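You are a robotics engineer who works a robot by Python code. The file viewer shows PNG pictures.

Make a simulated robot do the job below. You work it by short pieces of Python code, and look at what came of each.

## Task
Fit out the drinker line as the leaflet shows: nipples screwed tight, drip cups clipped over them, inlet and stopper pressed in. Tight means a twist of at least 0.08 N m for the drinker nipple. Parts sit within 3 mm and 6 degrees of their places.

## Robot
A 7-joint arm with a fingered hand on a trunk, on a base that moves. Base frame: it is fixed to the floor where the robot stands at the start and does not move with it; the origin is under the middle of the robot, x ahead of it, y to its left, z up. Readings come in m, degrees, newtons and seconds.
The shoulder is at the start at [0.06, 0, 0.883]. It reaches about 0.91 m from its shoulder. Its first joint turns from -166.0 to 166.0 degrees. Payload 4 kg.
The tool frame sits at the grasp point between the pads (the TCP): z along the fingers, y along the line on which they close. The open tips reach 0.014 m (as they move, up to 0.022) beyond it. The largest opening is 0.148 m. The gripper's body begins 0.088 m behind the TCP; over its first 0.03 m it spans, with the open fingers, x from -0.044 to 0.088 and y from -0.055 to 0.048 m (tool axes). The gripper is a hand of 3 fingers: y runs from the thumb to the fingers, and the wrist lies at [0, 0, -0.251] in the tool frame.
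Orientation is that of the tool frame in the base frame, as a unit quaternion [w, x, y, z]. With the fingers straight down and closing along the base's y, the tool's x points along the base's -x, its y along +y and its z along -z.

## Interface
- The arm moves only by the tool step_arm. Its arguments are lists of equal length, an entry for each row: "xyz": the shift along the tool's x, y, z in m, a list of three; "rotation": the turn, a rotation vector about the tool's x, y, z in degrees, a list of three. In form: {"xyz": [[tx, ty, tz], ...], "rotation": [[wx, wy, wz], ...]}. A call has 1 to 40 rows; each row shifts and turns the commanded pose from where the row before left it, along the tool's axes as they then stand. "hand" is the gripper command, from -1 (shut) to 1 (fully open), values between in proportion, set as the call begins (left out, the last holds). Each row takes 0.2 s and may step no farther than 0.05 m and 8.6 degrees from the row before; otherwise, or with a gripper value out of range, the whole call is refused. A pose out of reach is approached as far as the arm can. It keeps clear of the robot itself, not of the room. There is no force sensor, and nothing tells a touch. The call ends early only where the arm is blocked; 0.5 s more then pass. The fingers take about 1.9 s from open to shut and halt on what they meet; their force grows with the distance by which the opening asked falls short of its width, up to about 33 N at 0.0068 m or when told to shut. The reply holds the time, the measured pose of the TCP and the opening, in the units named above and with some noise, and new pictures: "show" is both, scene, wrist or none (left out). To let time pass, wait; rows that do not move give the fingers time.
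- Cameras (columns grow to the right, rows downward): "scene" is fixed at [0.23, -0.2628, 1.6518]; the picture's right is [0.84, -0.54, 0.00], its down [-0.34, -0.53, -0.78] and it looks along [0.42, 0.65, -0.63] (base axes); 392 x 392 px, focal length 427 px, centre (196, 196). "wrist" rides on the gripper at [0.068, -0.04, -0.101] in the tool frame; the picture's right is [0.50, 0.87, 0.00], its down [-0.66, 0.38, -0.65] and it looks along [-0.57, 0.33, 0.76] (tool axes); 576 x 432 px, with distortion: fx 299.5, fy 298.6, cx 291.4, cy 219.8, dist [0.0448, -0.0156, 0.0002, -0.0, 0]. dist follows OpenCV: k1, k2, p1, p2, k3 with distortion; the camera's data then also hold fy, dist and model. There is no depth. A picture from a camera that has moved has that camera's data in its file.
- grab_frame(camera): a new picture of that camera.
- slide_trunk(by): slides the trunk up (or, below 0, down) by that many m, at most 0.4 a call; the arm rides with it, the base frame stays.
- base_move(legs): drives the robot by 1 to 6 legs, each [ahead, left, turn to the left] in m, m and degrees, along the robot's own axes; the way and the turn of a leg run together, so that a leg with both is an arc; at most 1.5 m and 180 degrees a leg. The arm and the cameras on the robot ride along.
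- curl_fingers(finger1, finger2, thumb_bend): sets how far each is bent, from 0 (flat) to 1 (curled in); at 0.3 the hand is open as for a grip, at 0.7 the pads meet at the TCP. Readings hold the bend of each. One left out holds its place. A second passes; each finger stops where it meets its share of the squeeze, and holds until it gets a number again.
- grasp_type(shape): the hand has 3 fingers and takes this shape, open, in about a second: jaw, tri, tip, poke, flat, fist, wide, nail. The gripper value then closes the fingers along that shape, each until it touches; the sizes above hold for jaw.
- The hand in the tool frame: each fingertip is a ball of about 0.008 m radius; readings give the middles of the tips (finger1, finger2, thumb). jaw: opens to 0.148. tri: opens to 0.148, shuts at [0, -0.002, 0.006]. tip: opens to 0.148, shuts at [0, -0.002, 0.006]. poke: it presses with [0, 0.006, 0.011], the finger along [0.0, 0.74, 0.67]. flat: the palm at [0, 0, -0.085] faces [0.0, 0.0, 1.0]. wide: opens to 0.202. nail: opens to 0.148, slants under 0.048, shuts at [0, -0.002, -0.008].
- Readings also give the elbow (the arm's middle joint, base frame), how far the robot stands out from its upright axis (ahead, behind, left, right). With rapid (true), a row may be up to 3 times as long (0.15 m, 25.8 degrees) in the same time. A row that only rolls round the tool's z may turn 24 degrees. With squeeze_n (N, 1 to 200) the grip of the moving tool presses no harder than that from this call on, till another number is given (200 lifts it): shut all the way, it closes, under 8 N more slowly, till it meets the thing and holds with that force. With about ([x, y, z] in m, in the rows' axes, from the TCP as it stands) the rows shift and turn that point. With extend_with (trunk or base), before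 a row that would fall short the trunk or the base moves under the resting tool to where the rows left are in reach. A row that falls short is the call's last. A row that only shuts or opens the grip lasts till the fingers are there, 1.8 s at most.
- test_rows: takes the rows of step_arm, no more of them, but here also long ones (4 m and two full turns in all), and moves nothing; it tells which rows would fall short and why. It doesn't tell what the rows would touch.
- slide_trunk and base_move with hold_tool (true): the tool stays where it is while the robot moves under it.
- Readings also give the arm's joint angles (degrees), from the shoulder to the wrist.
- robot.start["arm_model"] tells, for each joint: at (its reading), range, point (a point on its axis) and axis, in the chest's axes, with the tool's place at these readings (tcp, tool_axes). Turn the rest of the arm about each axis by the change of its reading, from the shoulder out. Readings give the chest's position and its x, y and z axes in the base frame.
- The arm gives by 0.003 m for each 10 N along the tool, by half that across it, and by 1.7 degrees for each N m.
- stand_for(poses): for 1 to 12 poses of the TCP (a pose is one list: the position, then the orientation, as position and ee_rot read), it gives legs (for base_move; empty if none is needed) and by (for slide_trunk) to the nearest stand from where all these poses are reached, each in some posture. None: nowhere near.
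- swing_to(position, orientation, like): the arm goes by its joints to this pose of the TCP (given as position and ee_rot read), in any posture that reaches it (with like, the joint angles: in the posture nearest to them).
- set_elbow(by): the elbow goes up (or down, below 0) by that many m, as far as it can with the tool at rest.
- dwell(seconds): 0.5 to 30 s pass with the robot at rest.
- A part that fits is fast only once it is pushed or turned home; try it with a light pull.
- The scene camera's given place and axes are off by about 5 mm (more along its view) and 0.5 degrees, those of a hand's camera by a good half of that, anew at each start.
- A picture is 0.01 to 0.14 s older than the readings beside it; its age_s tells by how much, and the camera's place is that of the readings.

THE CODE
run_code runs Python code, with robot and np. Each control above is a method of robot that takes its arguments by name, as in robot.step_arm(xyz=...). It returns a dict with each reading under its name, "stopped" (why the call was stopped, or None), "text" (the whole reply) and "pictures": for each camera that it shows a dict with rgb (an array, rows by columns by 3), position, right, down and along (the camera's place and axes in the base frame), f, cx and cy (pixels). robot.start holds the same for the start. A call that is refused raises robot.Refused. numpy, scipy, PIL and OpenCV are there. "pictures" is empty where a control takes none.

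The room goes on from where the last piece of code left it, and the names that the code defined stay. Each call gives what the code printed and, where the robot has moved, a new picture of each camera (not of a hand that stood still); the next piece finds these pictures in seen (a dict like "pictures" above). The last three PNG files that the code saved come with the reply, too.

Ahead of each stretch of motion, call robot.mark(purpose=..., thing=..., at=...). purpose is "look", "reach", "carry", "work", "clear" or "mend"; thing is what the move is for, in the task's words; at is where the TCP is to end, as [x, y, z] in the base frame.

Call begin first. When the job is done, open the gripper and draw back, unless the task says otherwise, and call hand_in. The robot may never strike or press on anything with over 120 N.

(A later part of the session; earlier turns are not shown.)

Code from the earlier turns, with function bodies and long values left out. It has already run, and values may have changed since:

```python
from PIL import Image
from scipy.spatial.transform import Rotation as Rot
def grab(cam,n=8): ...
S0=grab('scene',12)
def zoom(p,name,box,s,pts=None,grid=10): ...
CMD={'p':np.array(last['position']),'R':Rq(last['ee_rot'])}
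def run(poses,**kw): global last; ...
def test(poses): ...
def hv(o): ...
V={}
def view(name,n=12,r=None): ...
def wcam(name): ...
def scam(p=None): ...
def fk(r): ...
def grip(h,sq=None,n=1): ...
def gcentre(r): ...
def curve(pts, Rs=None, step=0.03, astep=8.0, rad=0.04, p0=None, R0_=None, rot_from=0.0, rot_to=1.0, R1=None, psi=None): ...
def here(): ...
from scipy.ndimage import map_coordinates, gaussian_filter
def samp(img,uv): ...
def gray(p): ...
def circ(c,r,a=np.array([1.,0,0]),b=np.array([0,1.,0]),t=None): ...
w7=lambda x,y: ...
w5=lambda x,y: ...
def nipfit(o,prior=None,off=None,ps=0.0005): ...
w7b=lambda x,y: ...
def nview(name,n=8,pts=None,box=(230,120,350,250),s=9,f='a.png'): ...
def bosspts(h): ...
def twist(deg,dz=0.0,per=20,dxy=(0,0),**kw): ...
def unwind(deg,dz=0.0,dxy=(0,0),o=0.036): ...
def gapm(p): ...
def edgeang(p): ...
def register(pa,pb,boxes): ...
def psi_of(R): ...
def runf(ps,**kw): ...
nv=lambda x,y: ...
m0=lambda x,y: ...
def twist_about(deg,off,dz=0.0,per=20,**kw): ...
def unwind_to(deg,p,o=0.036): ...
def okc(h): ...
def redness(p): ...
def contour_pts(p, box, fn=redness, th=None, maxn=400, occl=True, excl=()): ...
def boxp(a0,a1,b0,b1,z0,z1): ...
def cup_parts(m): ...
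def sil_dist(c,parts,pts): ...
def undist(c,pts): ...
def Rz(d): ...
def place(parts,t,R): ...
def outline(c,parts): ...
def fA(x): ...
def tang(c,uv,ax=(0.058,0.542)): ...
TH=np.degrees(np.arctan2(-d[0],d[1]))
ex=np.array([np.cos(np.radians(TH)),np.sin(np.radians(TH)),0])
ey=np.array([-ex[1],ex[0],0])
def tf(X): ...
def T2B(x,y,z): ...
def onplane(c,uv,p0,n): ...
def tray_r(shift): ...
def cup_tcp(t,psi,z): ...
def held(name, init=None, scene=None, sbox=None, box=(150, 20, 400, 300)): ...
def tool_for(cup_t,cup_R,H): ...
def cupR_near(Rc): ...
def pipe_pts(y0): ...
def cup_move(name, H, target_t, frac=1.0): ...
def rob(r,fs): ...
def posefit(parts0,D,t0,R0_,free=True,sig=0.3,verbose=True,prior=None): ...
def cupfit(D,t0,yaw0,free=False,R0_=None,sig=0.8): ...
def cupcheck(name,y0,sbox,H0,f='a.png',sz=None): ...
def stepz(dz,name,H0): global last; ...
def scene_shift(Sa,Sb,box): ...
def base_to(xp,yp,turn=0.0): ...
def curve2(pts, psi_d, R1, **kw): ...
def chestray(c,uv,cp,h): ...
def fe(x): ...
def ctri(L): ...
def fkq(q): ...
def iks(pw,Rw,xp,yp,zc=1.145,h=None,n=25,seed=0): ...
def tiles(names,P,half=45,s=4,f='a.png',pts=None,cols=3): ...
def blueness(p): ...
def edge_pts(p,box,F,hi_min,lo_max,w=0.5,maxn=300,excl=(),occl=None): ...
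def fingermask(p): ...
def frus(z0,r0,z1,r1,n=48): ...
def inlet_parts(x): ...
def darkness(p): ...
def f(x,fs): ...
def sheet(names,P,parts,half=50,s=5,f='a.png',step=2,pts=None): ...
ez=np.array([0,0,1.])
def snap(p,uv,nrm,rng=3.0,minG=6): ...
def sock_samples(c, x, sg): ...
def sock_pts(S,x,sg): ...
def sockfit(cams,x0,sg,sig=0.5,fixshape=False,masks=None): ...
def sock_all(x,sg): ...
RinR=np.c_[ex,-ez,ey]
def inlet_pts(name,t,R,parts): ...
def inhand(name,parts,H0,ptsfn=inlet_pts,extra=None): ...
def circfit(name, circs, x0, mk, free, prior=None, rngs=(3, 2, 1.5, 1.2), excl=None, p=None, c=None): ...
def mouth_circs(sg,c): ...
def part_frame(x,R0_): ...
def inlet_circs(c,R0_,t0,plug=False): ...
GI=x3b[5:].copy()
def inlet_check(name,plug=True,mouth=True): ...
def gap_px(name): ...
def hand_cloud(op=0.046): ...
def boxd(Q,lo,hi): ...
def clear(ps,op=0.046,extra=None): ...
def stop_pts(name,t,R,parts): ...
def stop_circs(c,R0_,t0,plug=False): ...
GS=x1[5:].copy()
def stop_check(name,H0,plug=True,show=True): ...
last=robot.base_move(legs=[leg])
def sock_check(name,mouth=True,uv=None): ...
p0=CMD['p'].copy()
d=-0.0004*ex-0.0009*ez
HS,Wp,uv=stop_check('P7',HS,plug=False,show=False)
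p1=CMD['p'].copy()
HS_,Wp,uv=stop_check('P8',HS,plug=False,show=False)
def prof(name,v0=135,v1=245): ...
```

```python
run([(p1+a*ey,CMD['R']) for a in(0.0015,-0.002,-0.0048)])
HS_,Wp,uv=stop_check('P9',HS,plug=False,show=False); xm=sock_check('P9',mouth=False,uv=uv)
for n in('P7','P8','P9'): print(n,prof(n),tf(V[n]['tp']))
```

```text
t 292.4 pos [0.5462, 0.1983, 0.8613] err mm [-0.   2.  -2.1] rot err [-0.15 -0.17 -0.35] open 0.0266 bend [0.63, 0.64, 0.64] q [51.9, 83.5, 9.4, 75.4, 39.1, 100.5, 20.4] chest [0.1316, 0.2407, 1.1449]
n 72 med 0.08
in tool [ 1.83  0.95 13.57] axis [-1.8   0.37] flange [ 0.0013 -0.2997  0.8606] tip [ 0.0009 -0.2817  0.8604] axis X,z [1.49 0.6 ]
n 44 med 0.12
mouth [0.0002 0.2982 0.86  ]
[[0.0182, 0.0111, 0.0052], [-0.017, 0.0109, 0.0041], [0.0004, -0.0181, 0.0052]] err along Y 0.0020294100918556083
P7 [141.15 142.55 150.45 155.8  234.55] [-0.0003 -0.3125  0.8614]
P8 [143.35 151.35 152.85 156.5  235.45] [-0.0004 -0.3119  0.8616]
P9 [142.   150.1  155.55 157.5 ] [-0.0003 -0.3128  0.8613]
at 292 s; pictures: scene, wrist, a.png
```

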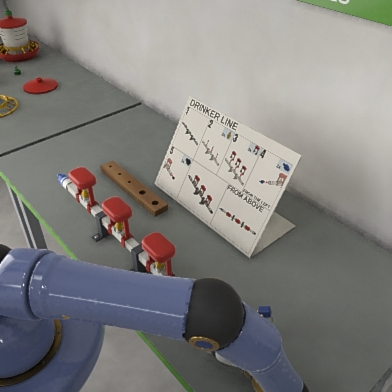

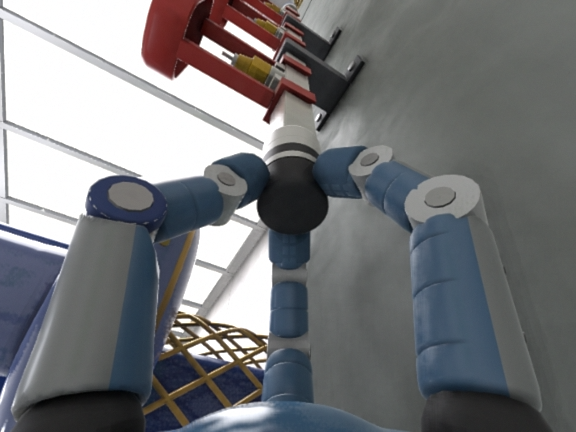

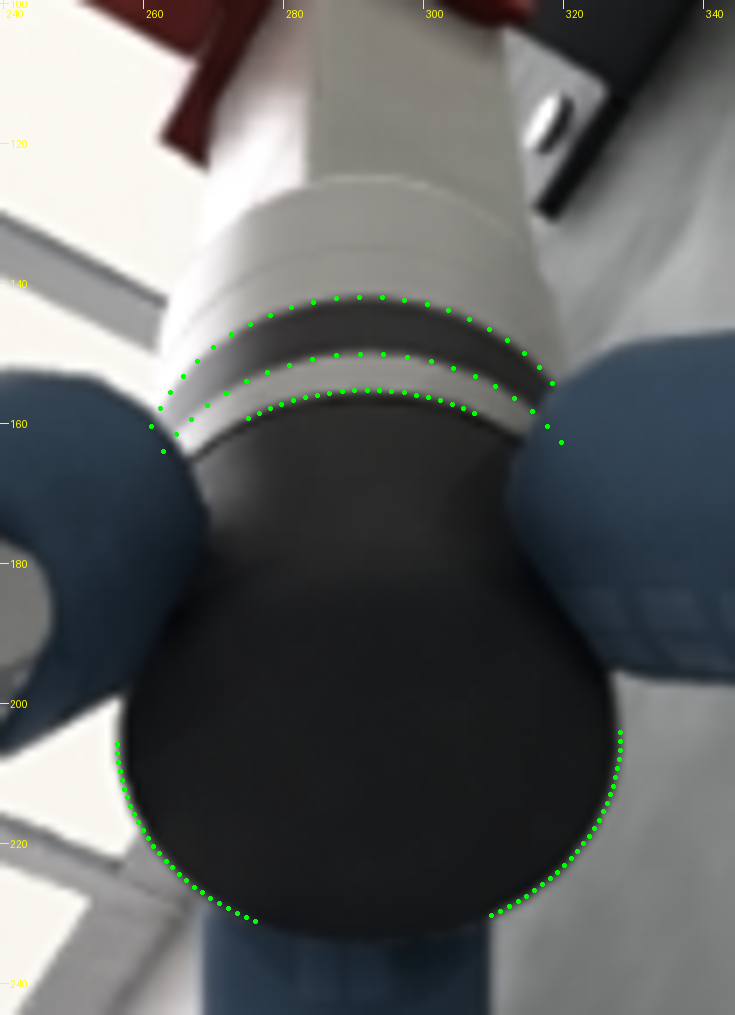

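```python
pN=p1-0.0018*ey; pb=pN-0.045*ey+0.003*ez
robot.mark(purpose='clear',thing='stopper',at=[float(v) for v in pb])
run([(pN,CMD['R'])]*3,hand=-1,squeeze_n=3)
grip(hv(0.048))
run([(pN-a*ey+b*ez,CMD['R']) for a,b in((0.008,0),(0.02,0.0005),(0.034,0.0015),(0.045,0.003))])
view('P10'); c=wcam('P10'); t0=T2B(-0.0003,-0.2985,0.860); R0_=np.c_[ex,ez,-ey]
x,uv=circfit('P10',stop_circs(c,R0_,t0,False),np.r_[t0,0,0,GS],None,[0,1,2,3,4],prior=lambda z:[z[3]/0.001,z[4]/0.001,((z[:3]-t0)@R0_[:,2])/0.002],rngs=(4,2,1.5,1.2)); t,R=part_frame(x,R0_); print(tf(t),np.degrees([R[:,2]@ex,R[2,2]]))
xm,uv2=circfit('P10',lambda x:mouth_circs(-1,c)(x)[:2],[-0.0004,0.2982,0.860,0.0117],None,[0,1,2],prior=lambda z:[(z[1]-0.2982)/0.0003],rngs=(4,2,1.5,1.2)); print(xm)
zoom(V['P10'],'a.png',(235,80,345,210),7,None,grid=20); zoom(V['P10'],'b.png',(150,0,380,130),6,None,grid=20)
```

```text
t 293.5 pos [0.5455, 0.1979, 0.8627] err mm [-0.3 -1.3 -0.7] rot err [-0.07 -0.09 -0.27] open 0.0271 bend [0.62, 0.63, 0.63] q [51.8, 83.4, 9.4, 75.5, 39.0, 100.5, 20.5] chest [0.1313, 0.2411, 1.1447]
t 294.8 pos [0.5447, 0.1999, 0.8631] err mm [-1.1  0.7 -0.3] rot err [-0.07 -0.09 -0.27] open 0.0481 bend [0.57, 0.57, 0.57] q [51.7, 83.3, 9.5, 75.8, 39.1, 100.3, 20.3] chest [0.1311, 0.2414, 1.1447]
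[[0.0281, 0.016, 0.0061], [-0.0277, 0.0157, 0.0059], [-0.0004, -0.0317, 0.0062]]
t 295.9 pos [0.5528, 0.1558, 0.8657] err mm [ 0.4  1.1 -0.7] rot err [-0.1   0.32 -0.03] open 0.0486 bend [0.57, 0.57, 0.57] q [53.5, 86.2, 8.4, 65.9, 38.2, 107.4, 23.9] chest [0.1312, 0.2413, 1.1447]
n 72 med 0.09
[ 0.0009 -0.301   0.8612] [-0.0375 -0.0441]
n 50 med 0.11
[-0.0007  0.2982  0.8602  0.0117]
at 296 s; pictures: scene, wrist, a.png, b.png
```

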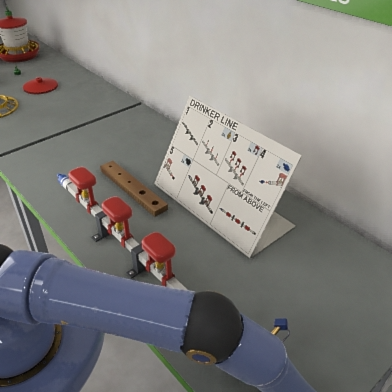

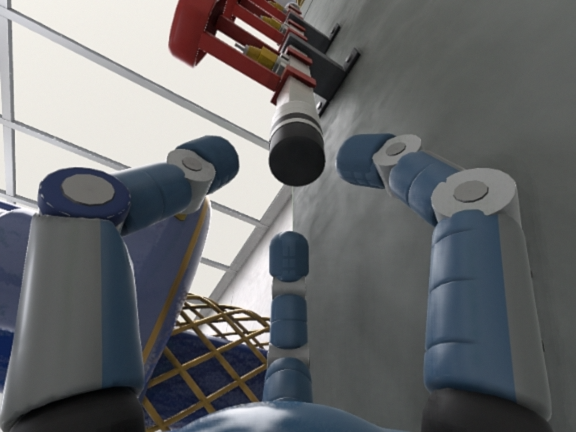

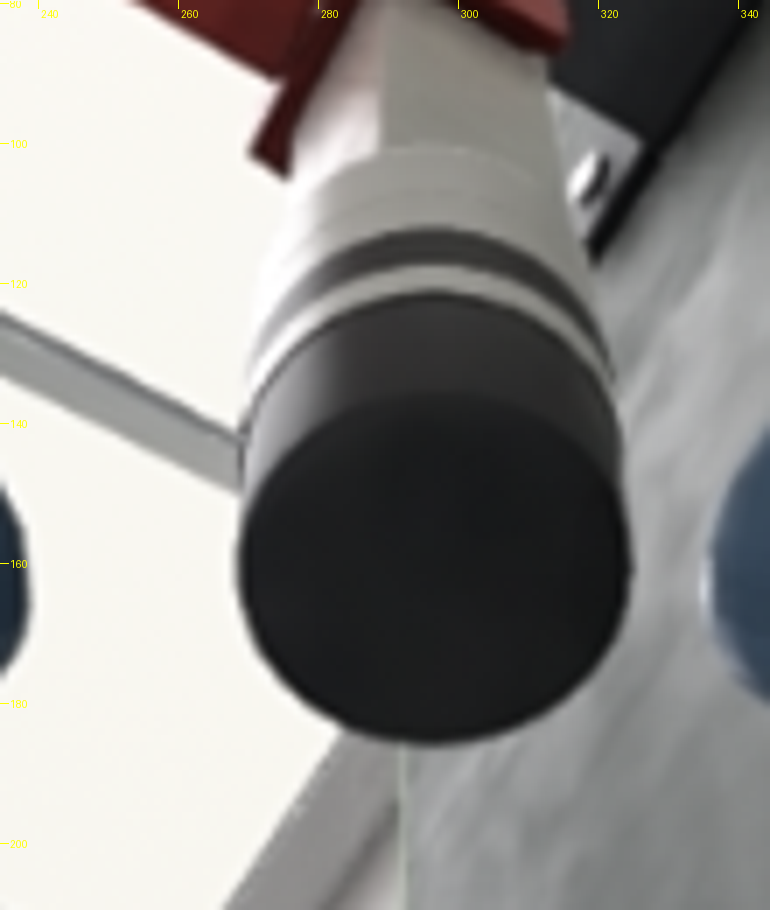

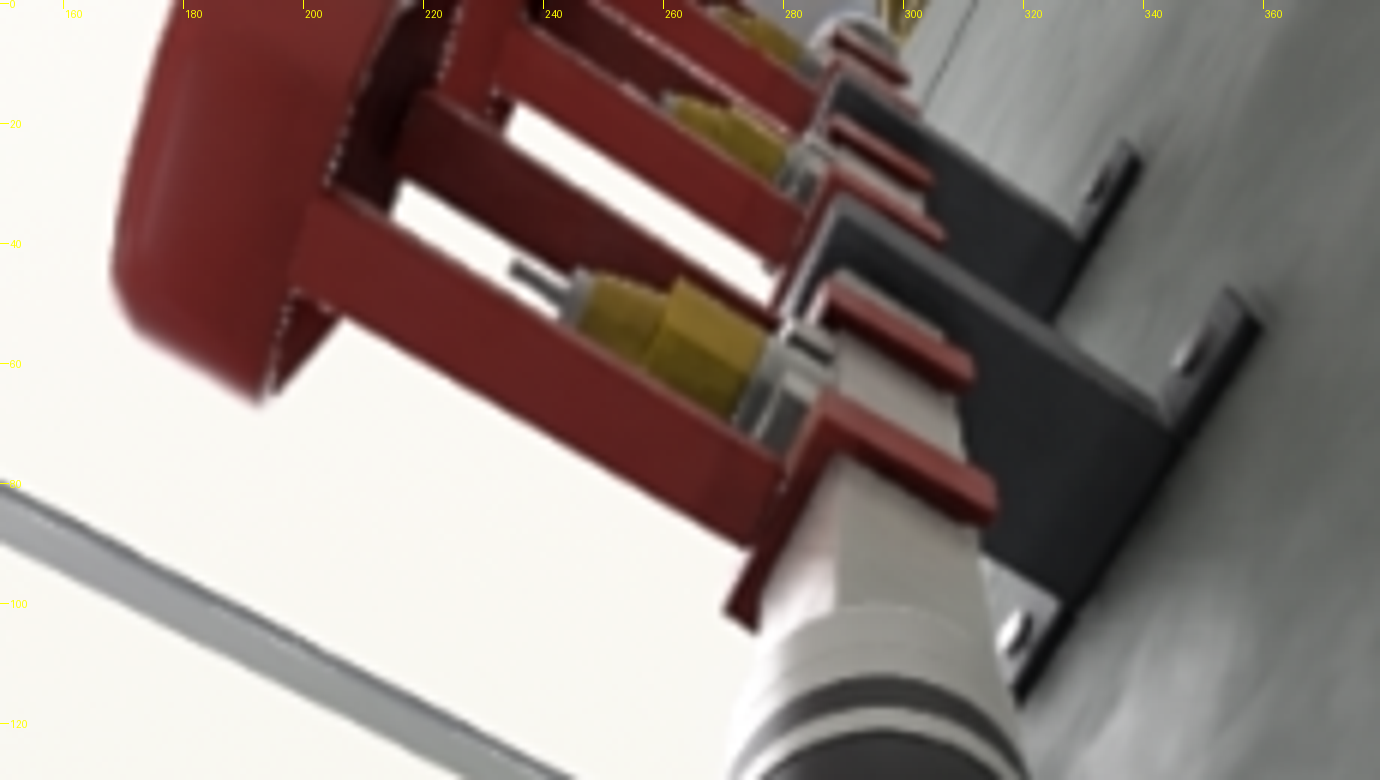

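```python
def coax(name,sg,circs_fn,G,ym):
    c=wcam(name); xm,_=circfit(name,lambda x:mouth_circs(sg,c)(x)[:2],[-0.0004,ym,0.860,0.0117],None,[0,1,2],prior=lambda z:[(z[1]-ym)/0.0003],rngs=(4,2,1.5,1.2))
    t0=T2B(xm[0],sg*xm[1],xm[2]); R0_=np.c_[ex,-sg*ez,sg*ey]; cf=circs_fn(c,R0_,t0,False)
    x,uv=circfit(name,lambda y:cf(np.r_[t0+sg*ey*y[0],0,0,G])[1:2],[0.0],None,[0],rngs=(4,2,1.5)); print(name,'gap mm',round(x[0]*1e3,2))
coax('P10',-1,stop_circs,GS,0.2982); coax('I8',1,inlet_circs,GI,0.2975)
Rf=Rot.from_rotvec(-ex*np.radians(50)).as_matrix()@RinR
pf=T2B(0.04,-0.38,1.0)
ps=curve([T2B(0.0,-0.375,0.91),pf],R1=Rf,rad=0.03,rot_from=0.12,rot_to=1.0,step=0.03)
clear(ps,op=0.10); test(ps)
```

```text
n 50 med 0.11
n 52 med 0.09
P10 gap mm 0.5
n 48 med 0.16
n 44 med 0.28
I8 gap mm -0.53
   X      Y      z    cups   pipe   barb   leaf  table
[[-0.    -0.362  0.879  0.137  0.058  0.646  0.207  0.022]
 [ 0.    -0.369  0.897  0.138  0.067  0.652  0.221  0.044]
 [ 0.004 -0.374  0.916  0.136  0.075  0.651  0.233  0.068]
 [ 0.011 -0.376  0.934  0.133  0.083  0.649  0.24   0.092]
 [ 0.019 -0.377  0.952  0.13   0.093  0.646  0.245  0.115]
 [ 0.027 -0.378  0.97   0.13   0.106  0.644  0.25   0.135]
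 [ 0.034 -0.379  0.988  0.131  0.122  0.643  0.255  0.154]
 [ 0.04  -0.38   1.     0.133  0.134  0.643  0.259  0.168]]
every row is in reach
fingertips at the last pose, as now bent (base frame): [[0.624, 0.133, 0.985], [0.57, 0.125, 0.985], [0.591, 0.166, 1.015]]
at 296 s; pictures: scene, wrist
```

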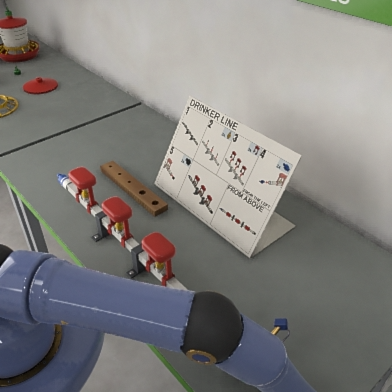

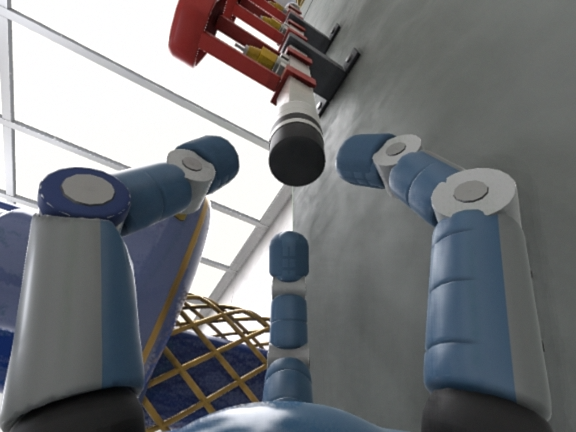

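```python
robot.mark(purpose='clear',thing='stopper',at=[float(v) for v in pf])
run(ps,hand=1,squeeze_n=200)
view('F0'); S=grab('scene',12)
zoom(S,'a.png',(45,140,225,330),6,None,grid=20)
c=scam()
for nm,y,box in(('L',0.17,(62,160,98,215)),('M',0.0,(99,192,135,250)),('R',-0.17,(138,228,180,292))):
    try:
        q=contour_pts(S,box,maxn=200); t,R=cupfit([(c,q)],T2B(0,y,0.8488),0,free=False,R0_=cupR_near(Wp_R) if 'Wp_R' in globals() else Rz(TH+90),sig=0.3); print(nm,tf(t)-[0,y,0])
    except Exception as e: print(nm,e)
Image.fromarray(np.hstack([S0['rgb'],S['rgb']])).resize((1568,784),Image.BICUBIC).save('b.png')
```

```text
t 298.0 pos [0.5948, 0.138, 0.999] err mm [-1.2  0.3 -1. ] rot err [-0.15 -0.02 -0.05] open 0.1477 bend [0.3, 0.3, 0.3] q [39.8, 39.2, -0.4, 93.1, 30.0, 78.0, 34.8] chest [0.1312, 0.2413, 1.1447]
L OpenCV(4.12.0) /io/opencv/modules/calib3d/src/undistort.dispatch.cpp:347: error: (-215:Assertion failed) CV_IS_MAT(_src) && CV_IS_MAT(_dst) && (_src->rows == 1 || _src->cols == 1) && (_dst->rows == 1 || _dst->cols == 1) && _src->cols + _src->rows - 1 == _dst->rows + _dst->cols - 1 && (CV_MAT_TYPE(_src->type) == CV_32FC2 || CV_MAT_TYPE(_src->type) == CV_64FC2) && (CV_MAT_TYPE(_dst->type) == CV_32FC2 || CV_MAT_TYPE(_dst->type) == CV_64FC2) in function 'cvUndistortPointsInternal'

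fit [0.5007 0.5065 0.8488] yaw 98.4 up [0. 0. 1.] med res 0.26 [ 0. -0.]
M [-0.     -0.0012  0.8488]
fit [0.5258 0.3386 0.8488] yaw 97.8 up [0. 0. 1.] med res 0.26 [-0. -0.]
R [ 0.0001 -0.001   0.8488]
at 298 s; pictures: scene, wrist, a.png, b.png
```

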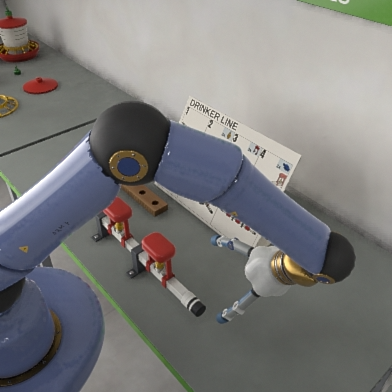

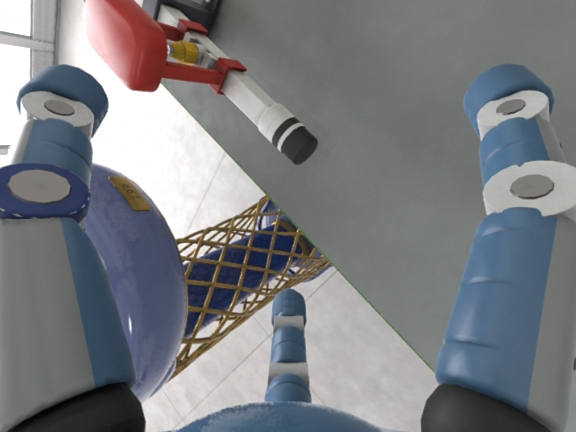

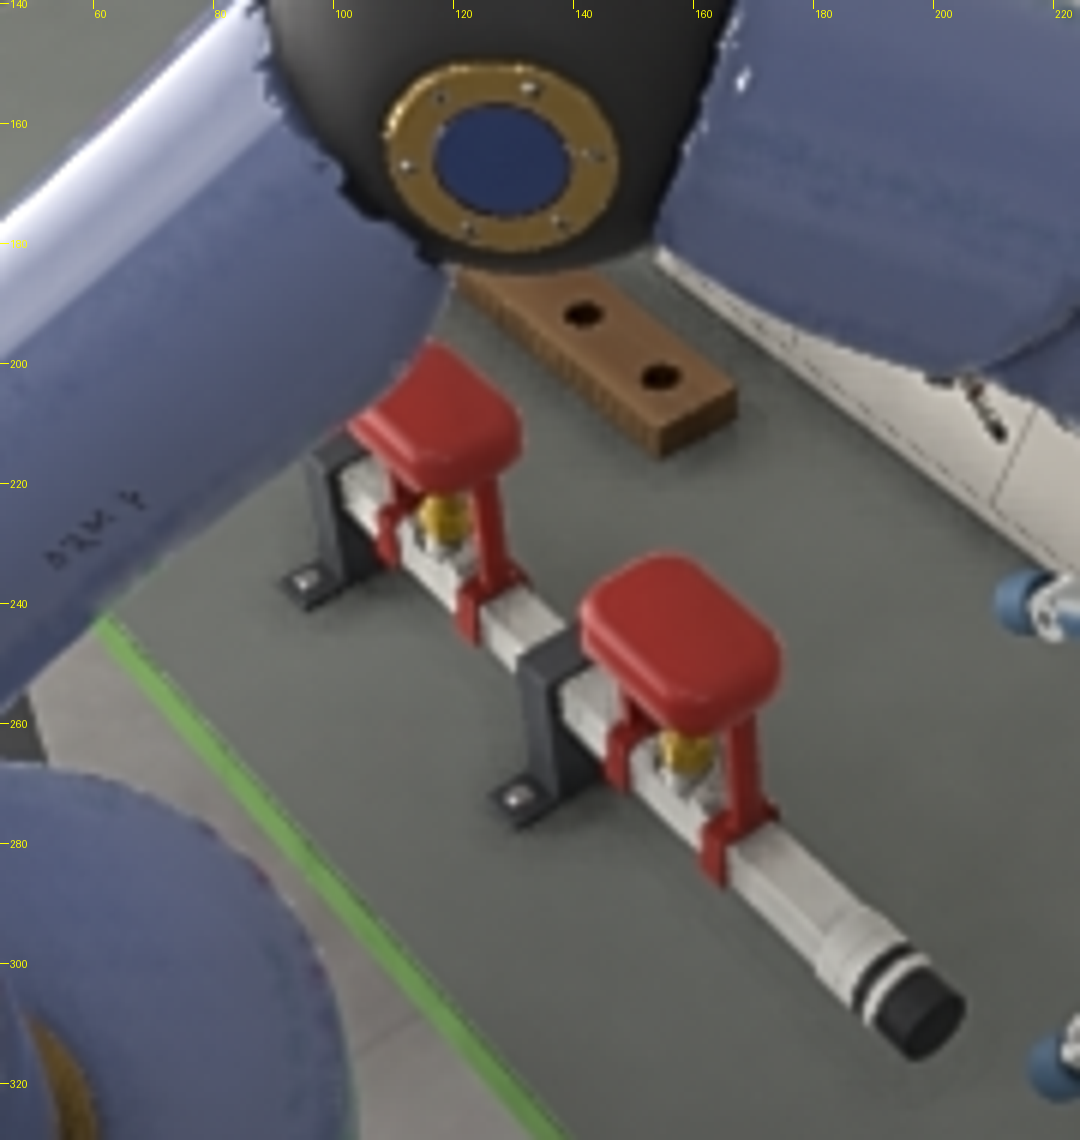

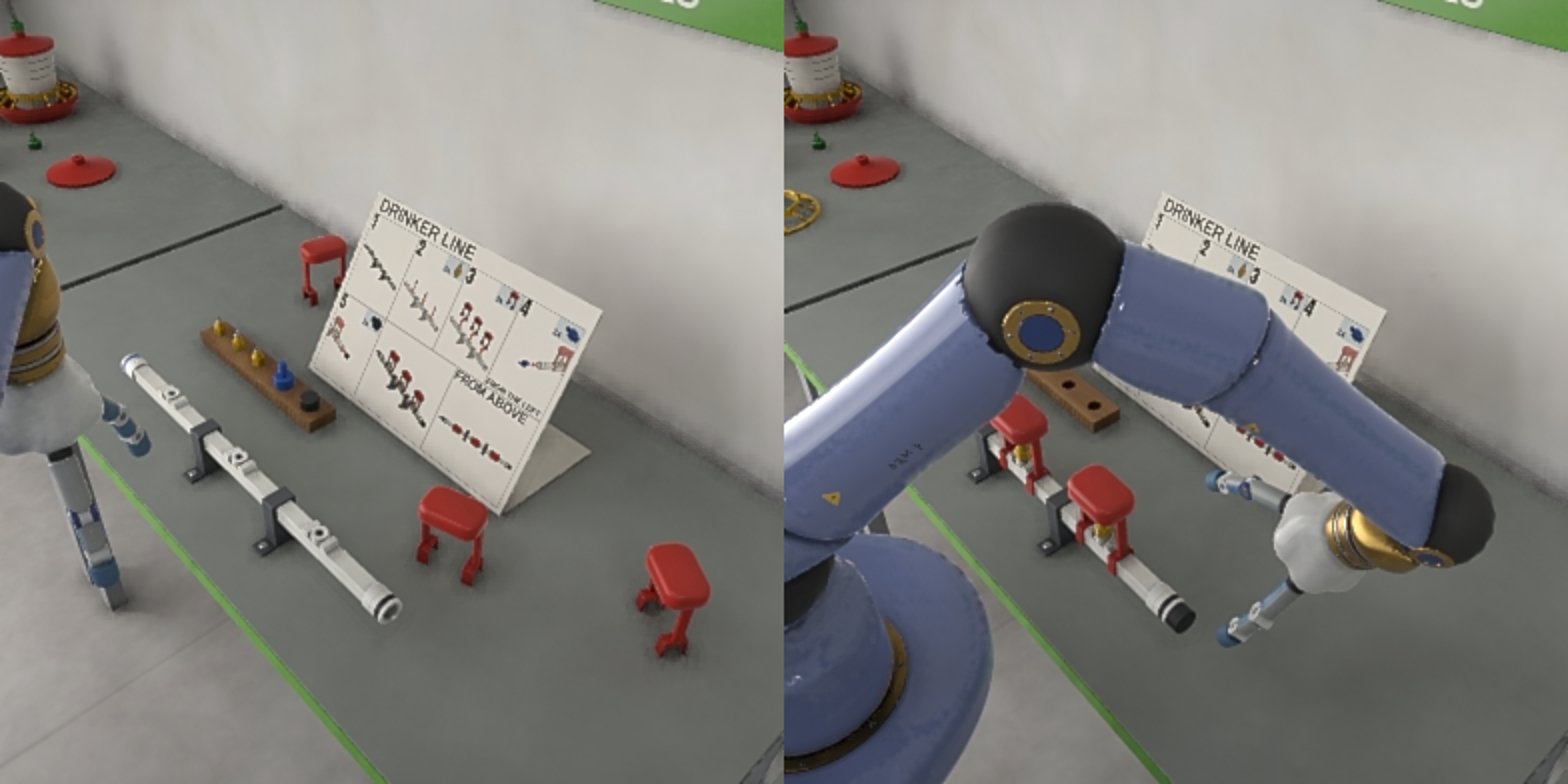

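Request:
hand_in()

```text
Handed in.
```

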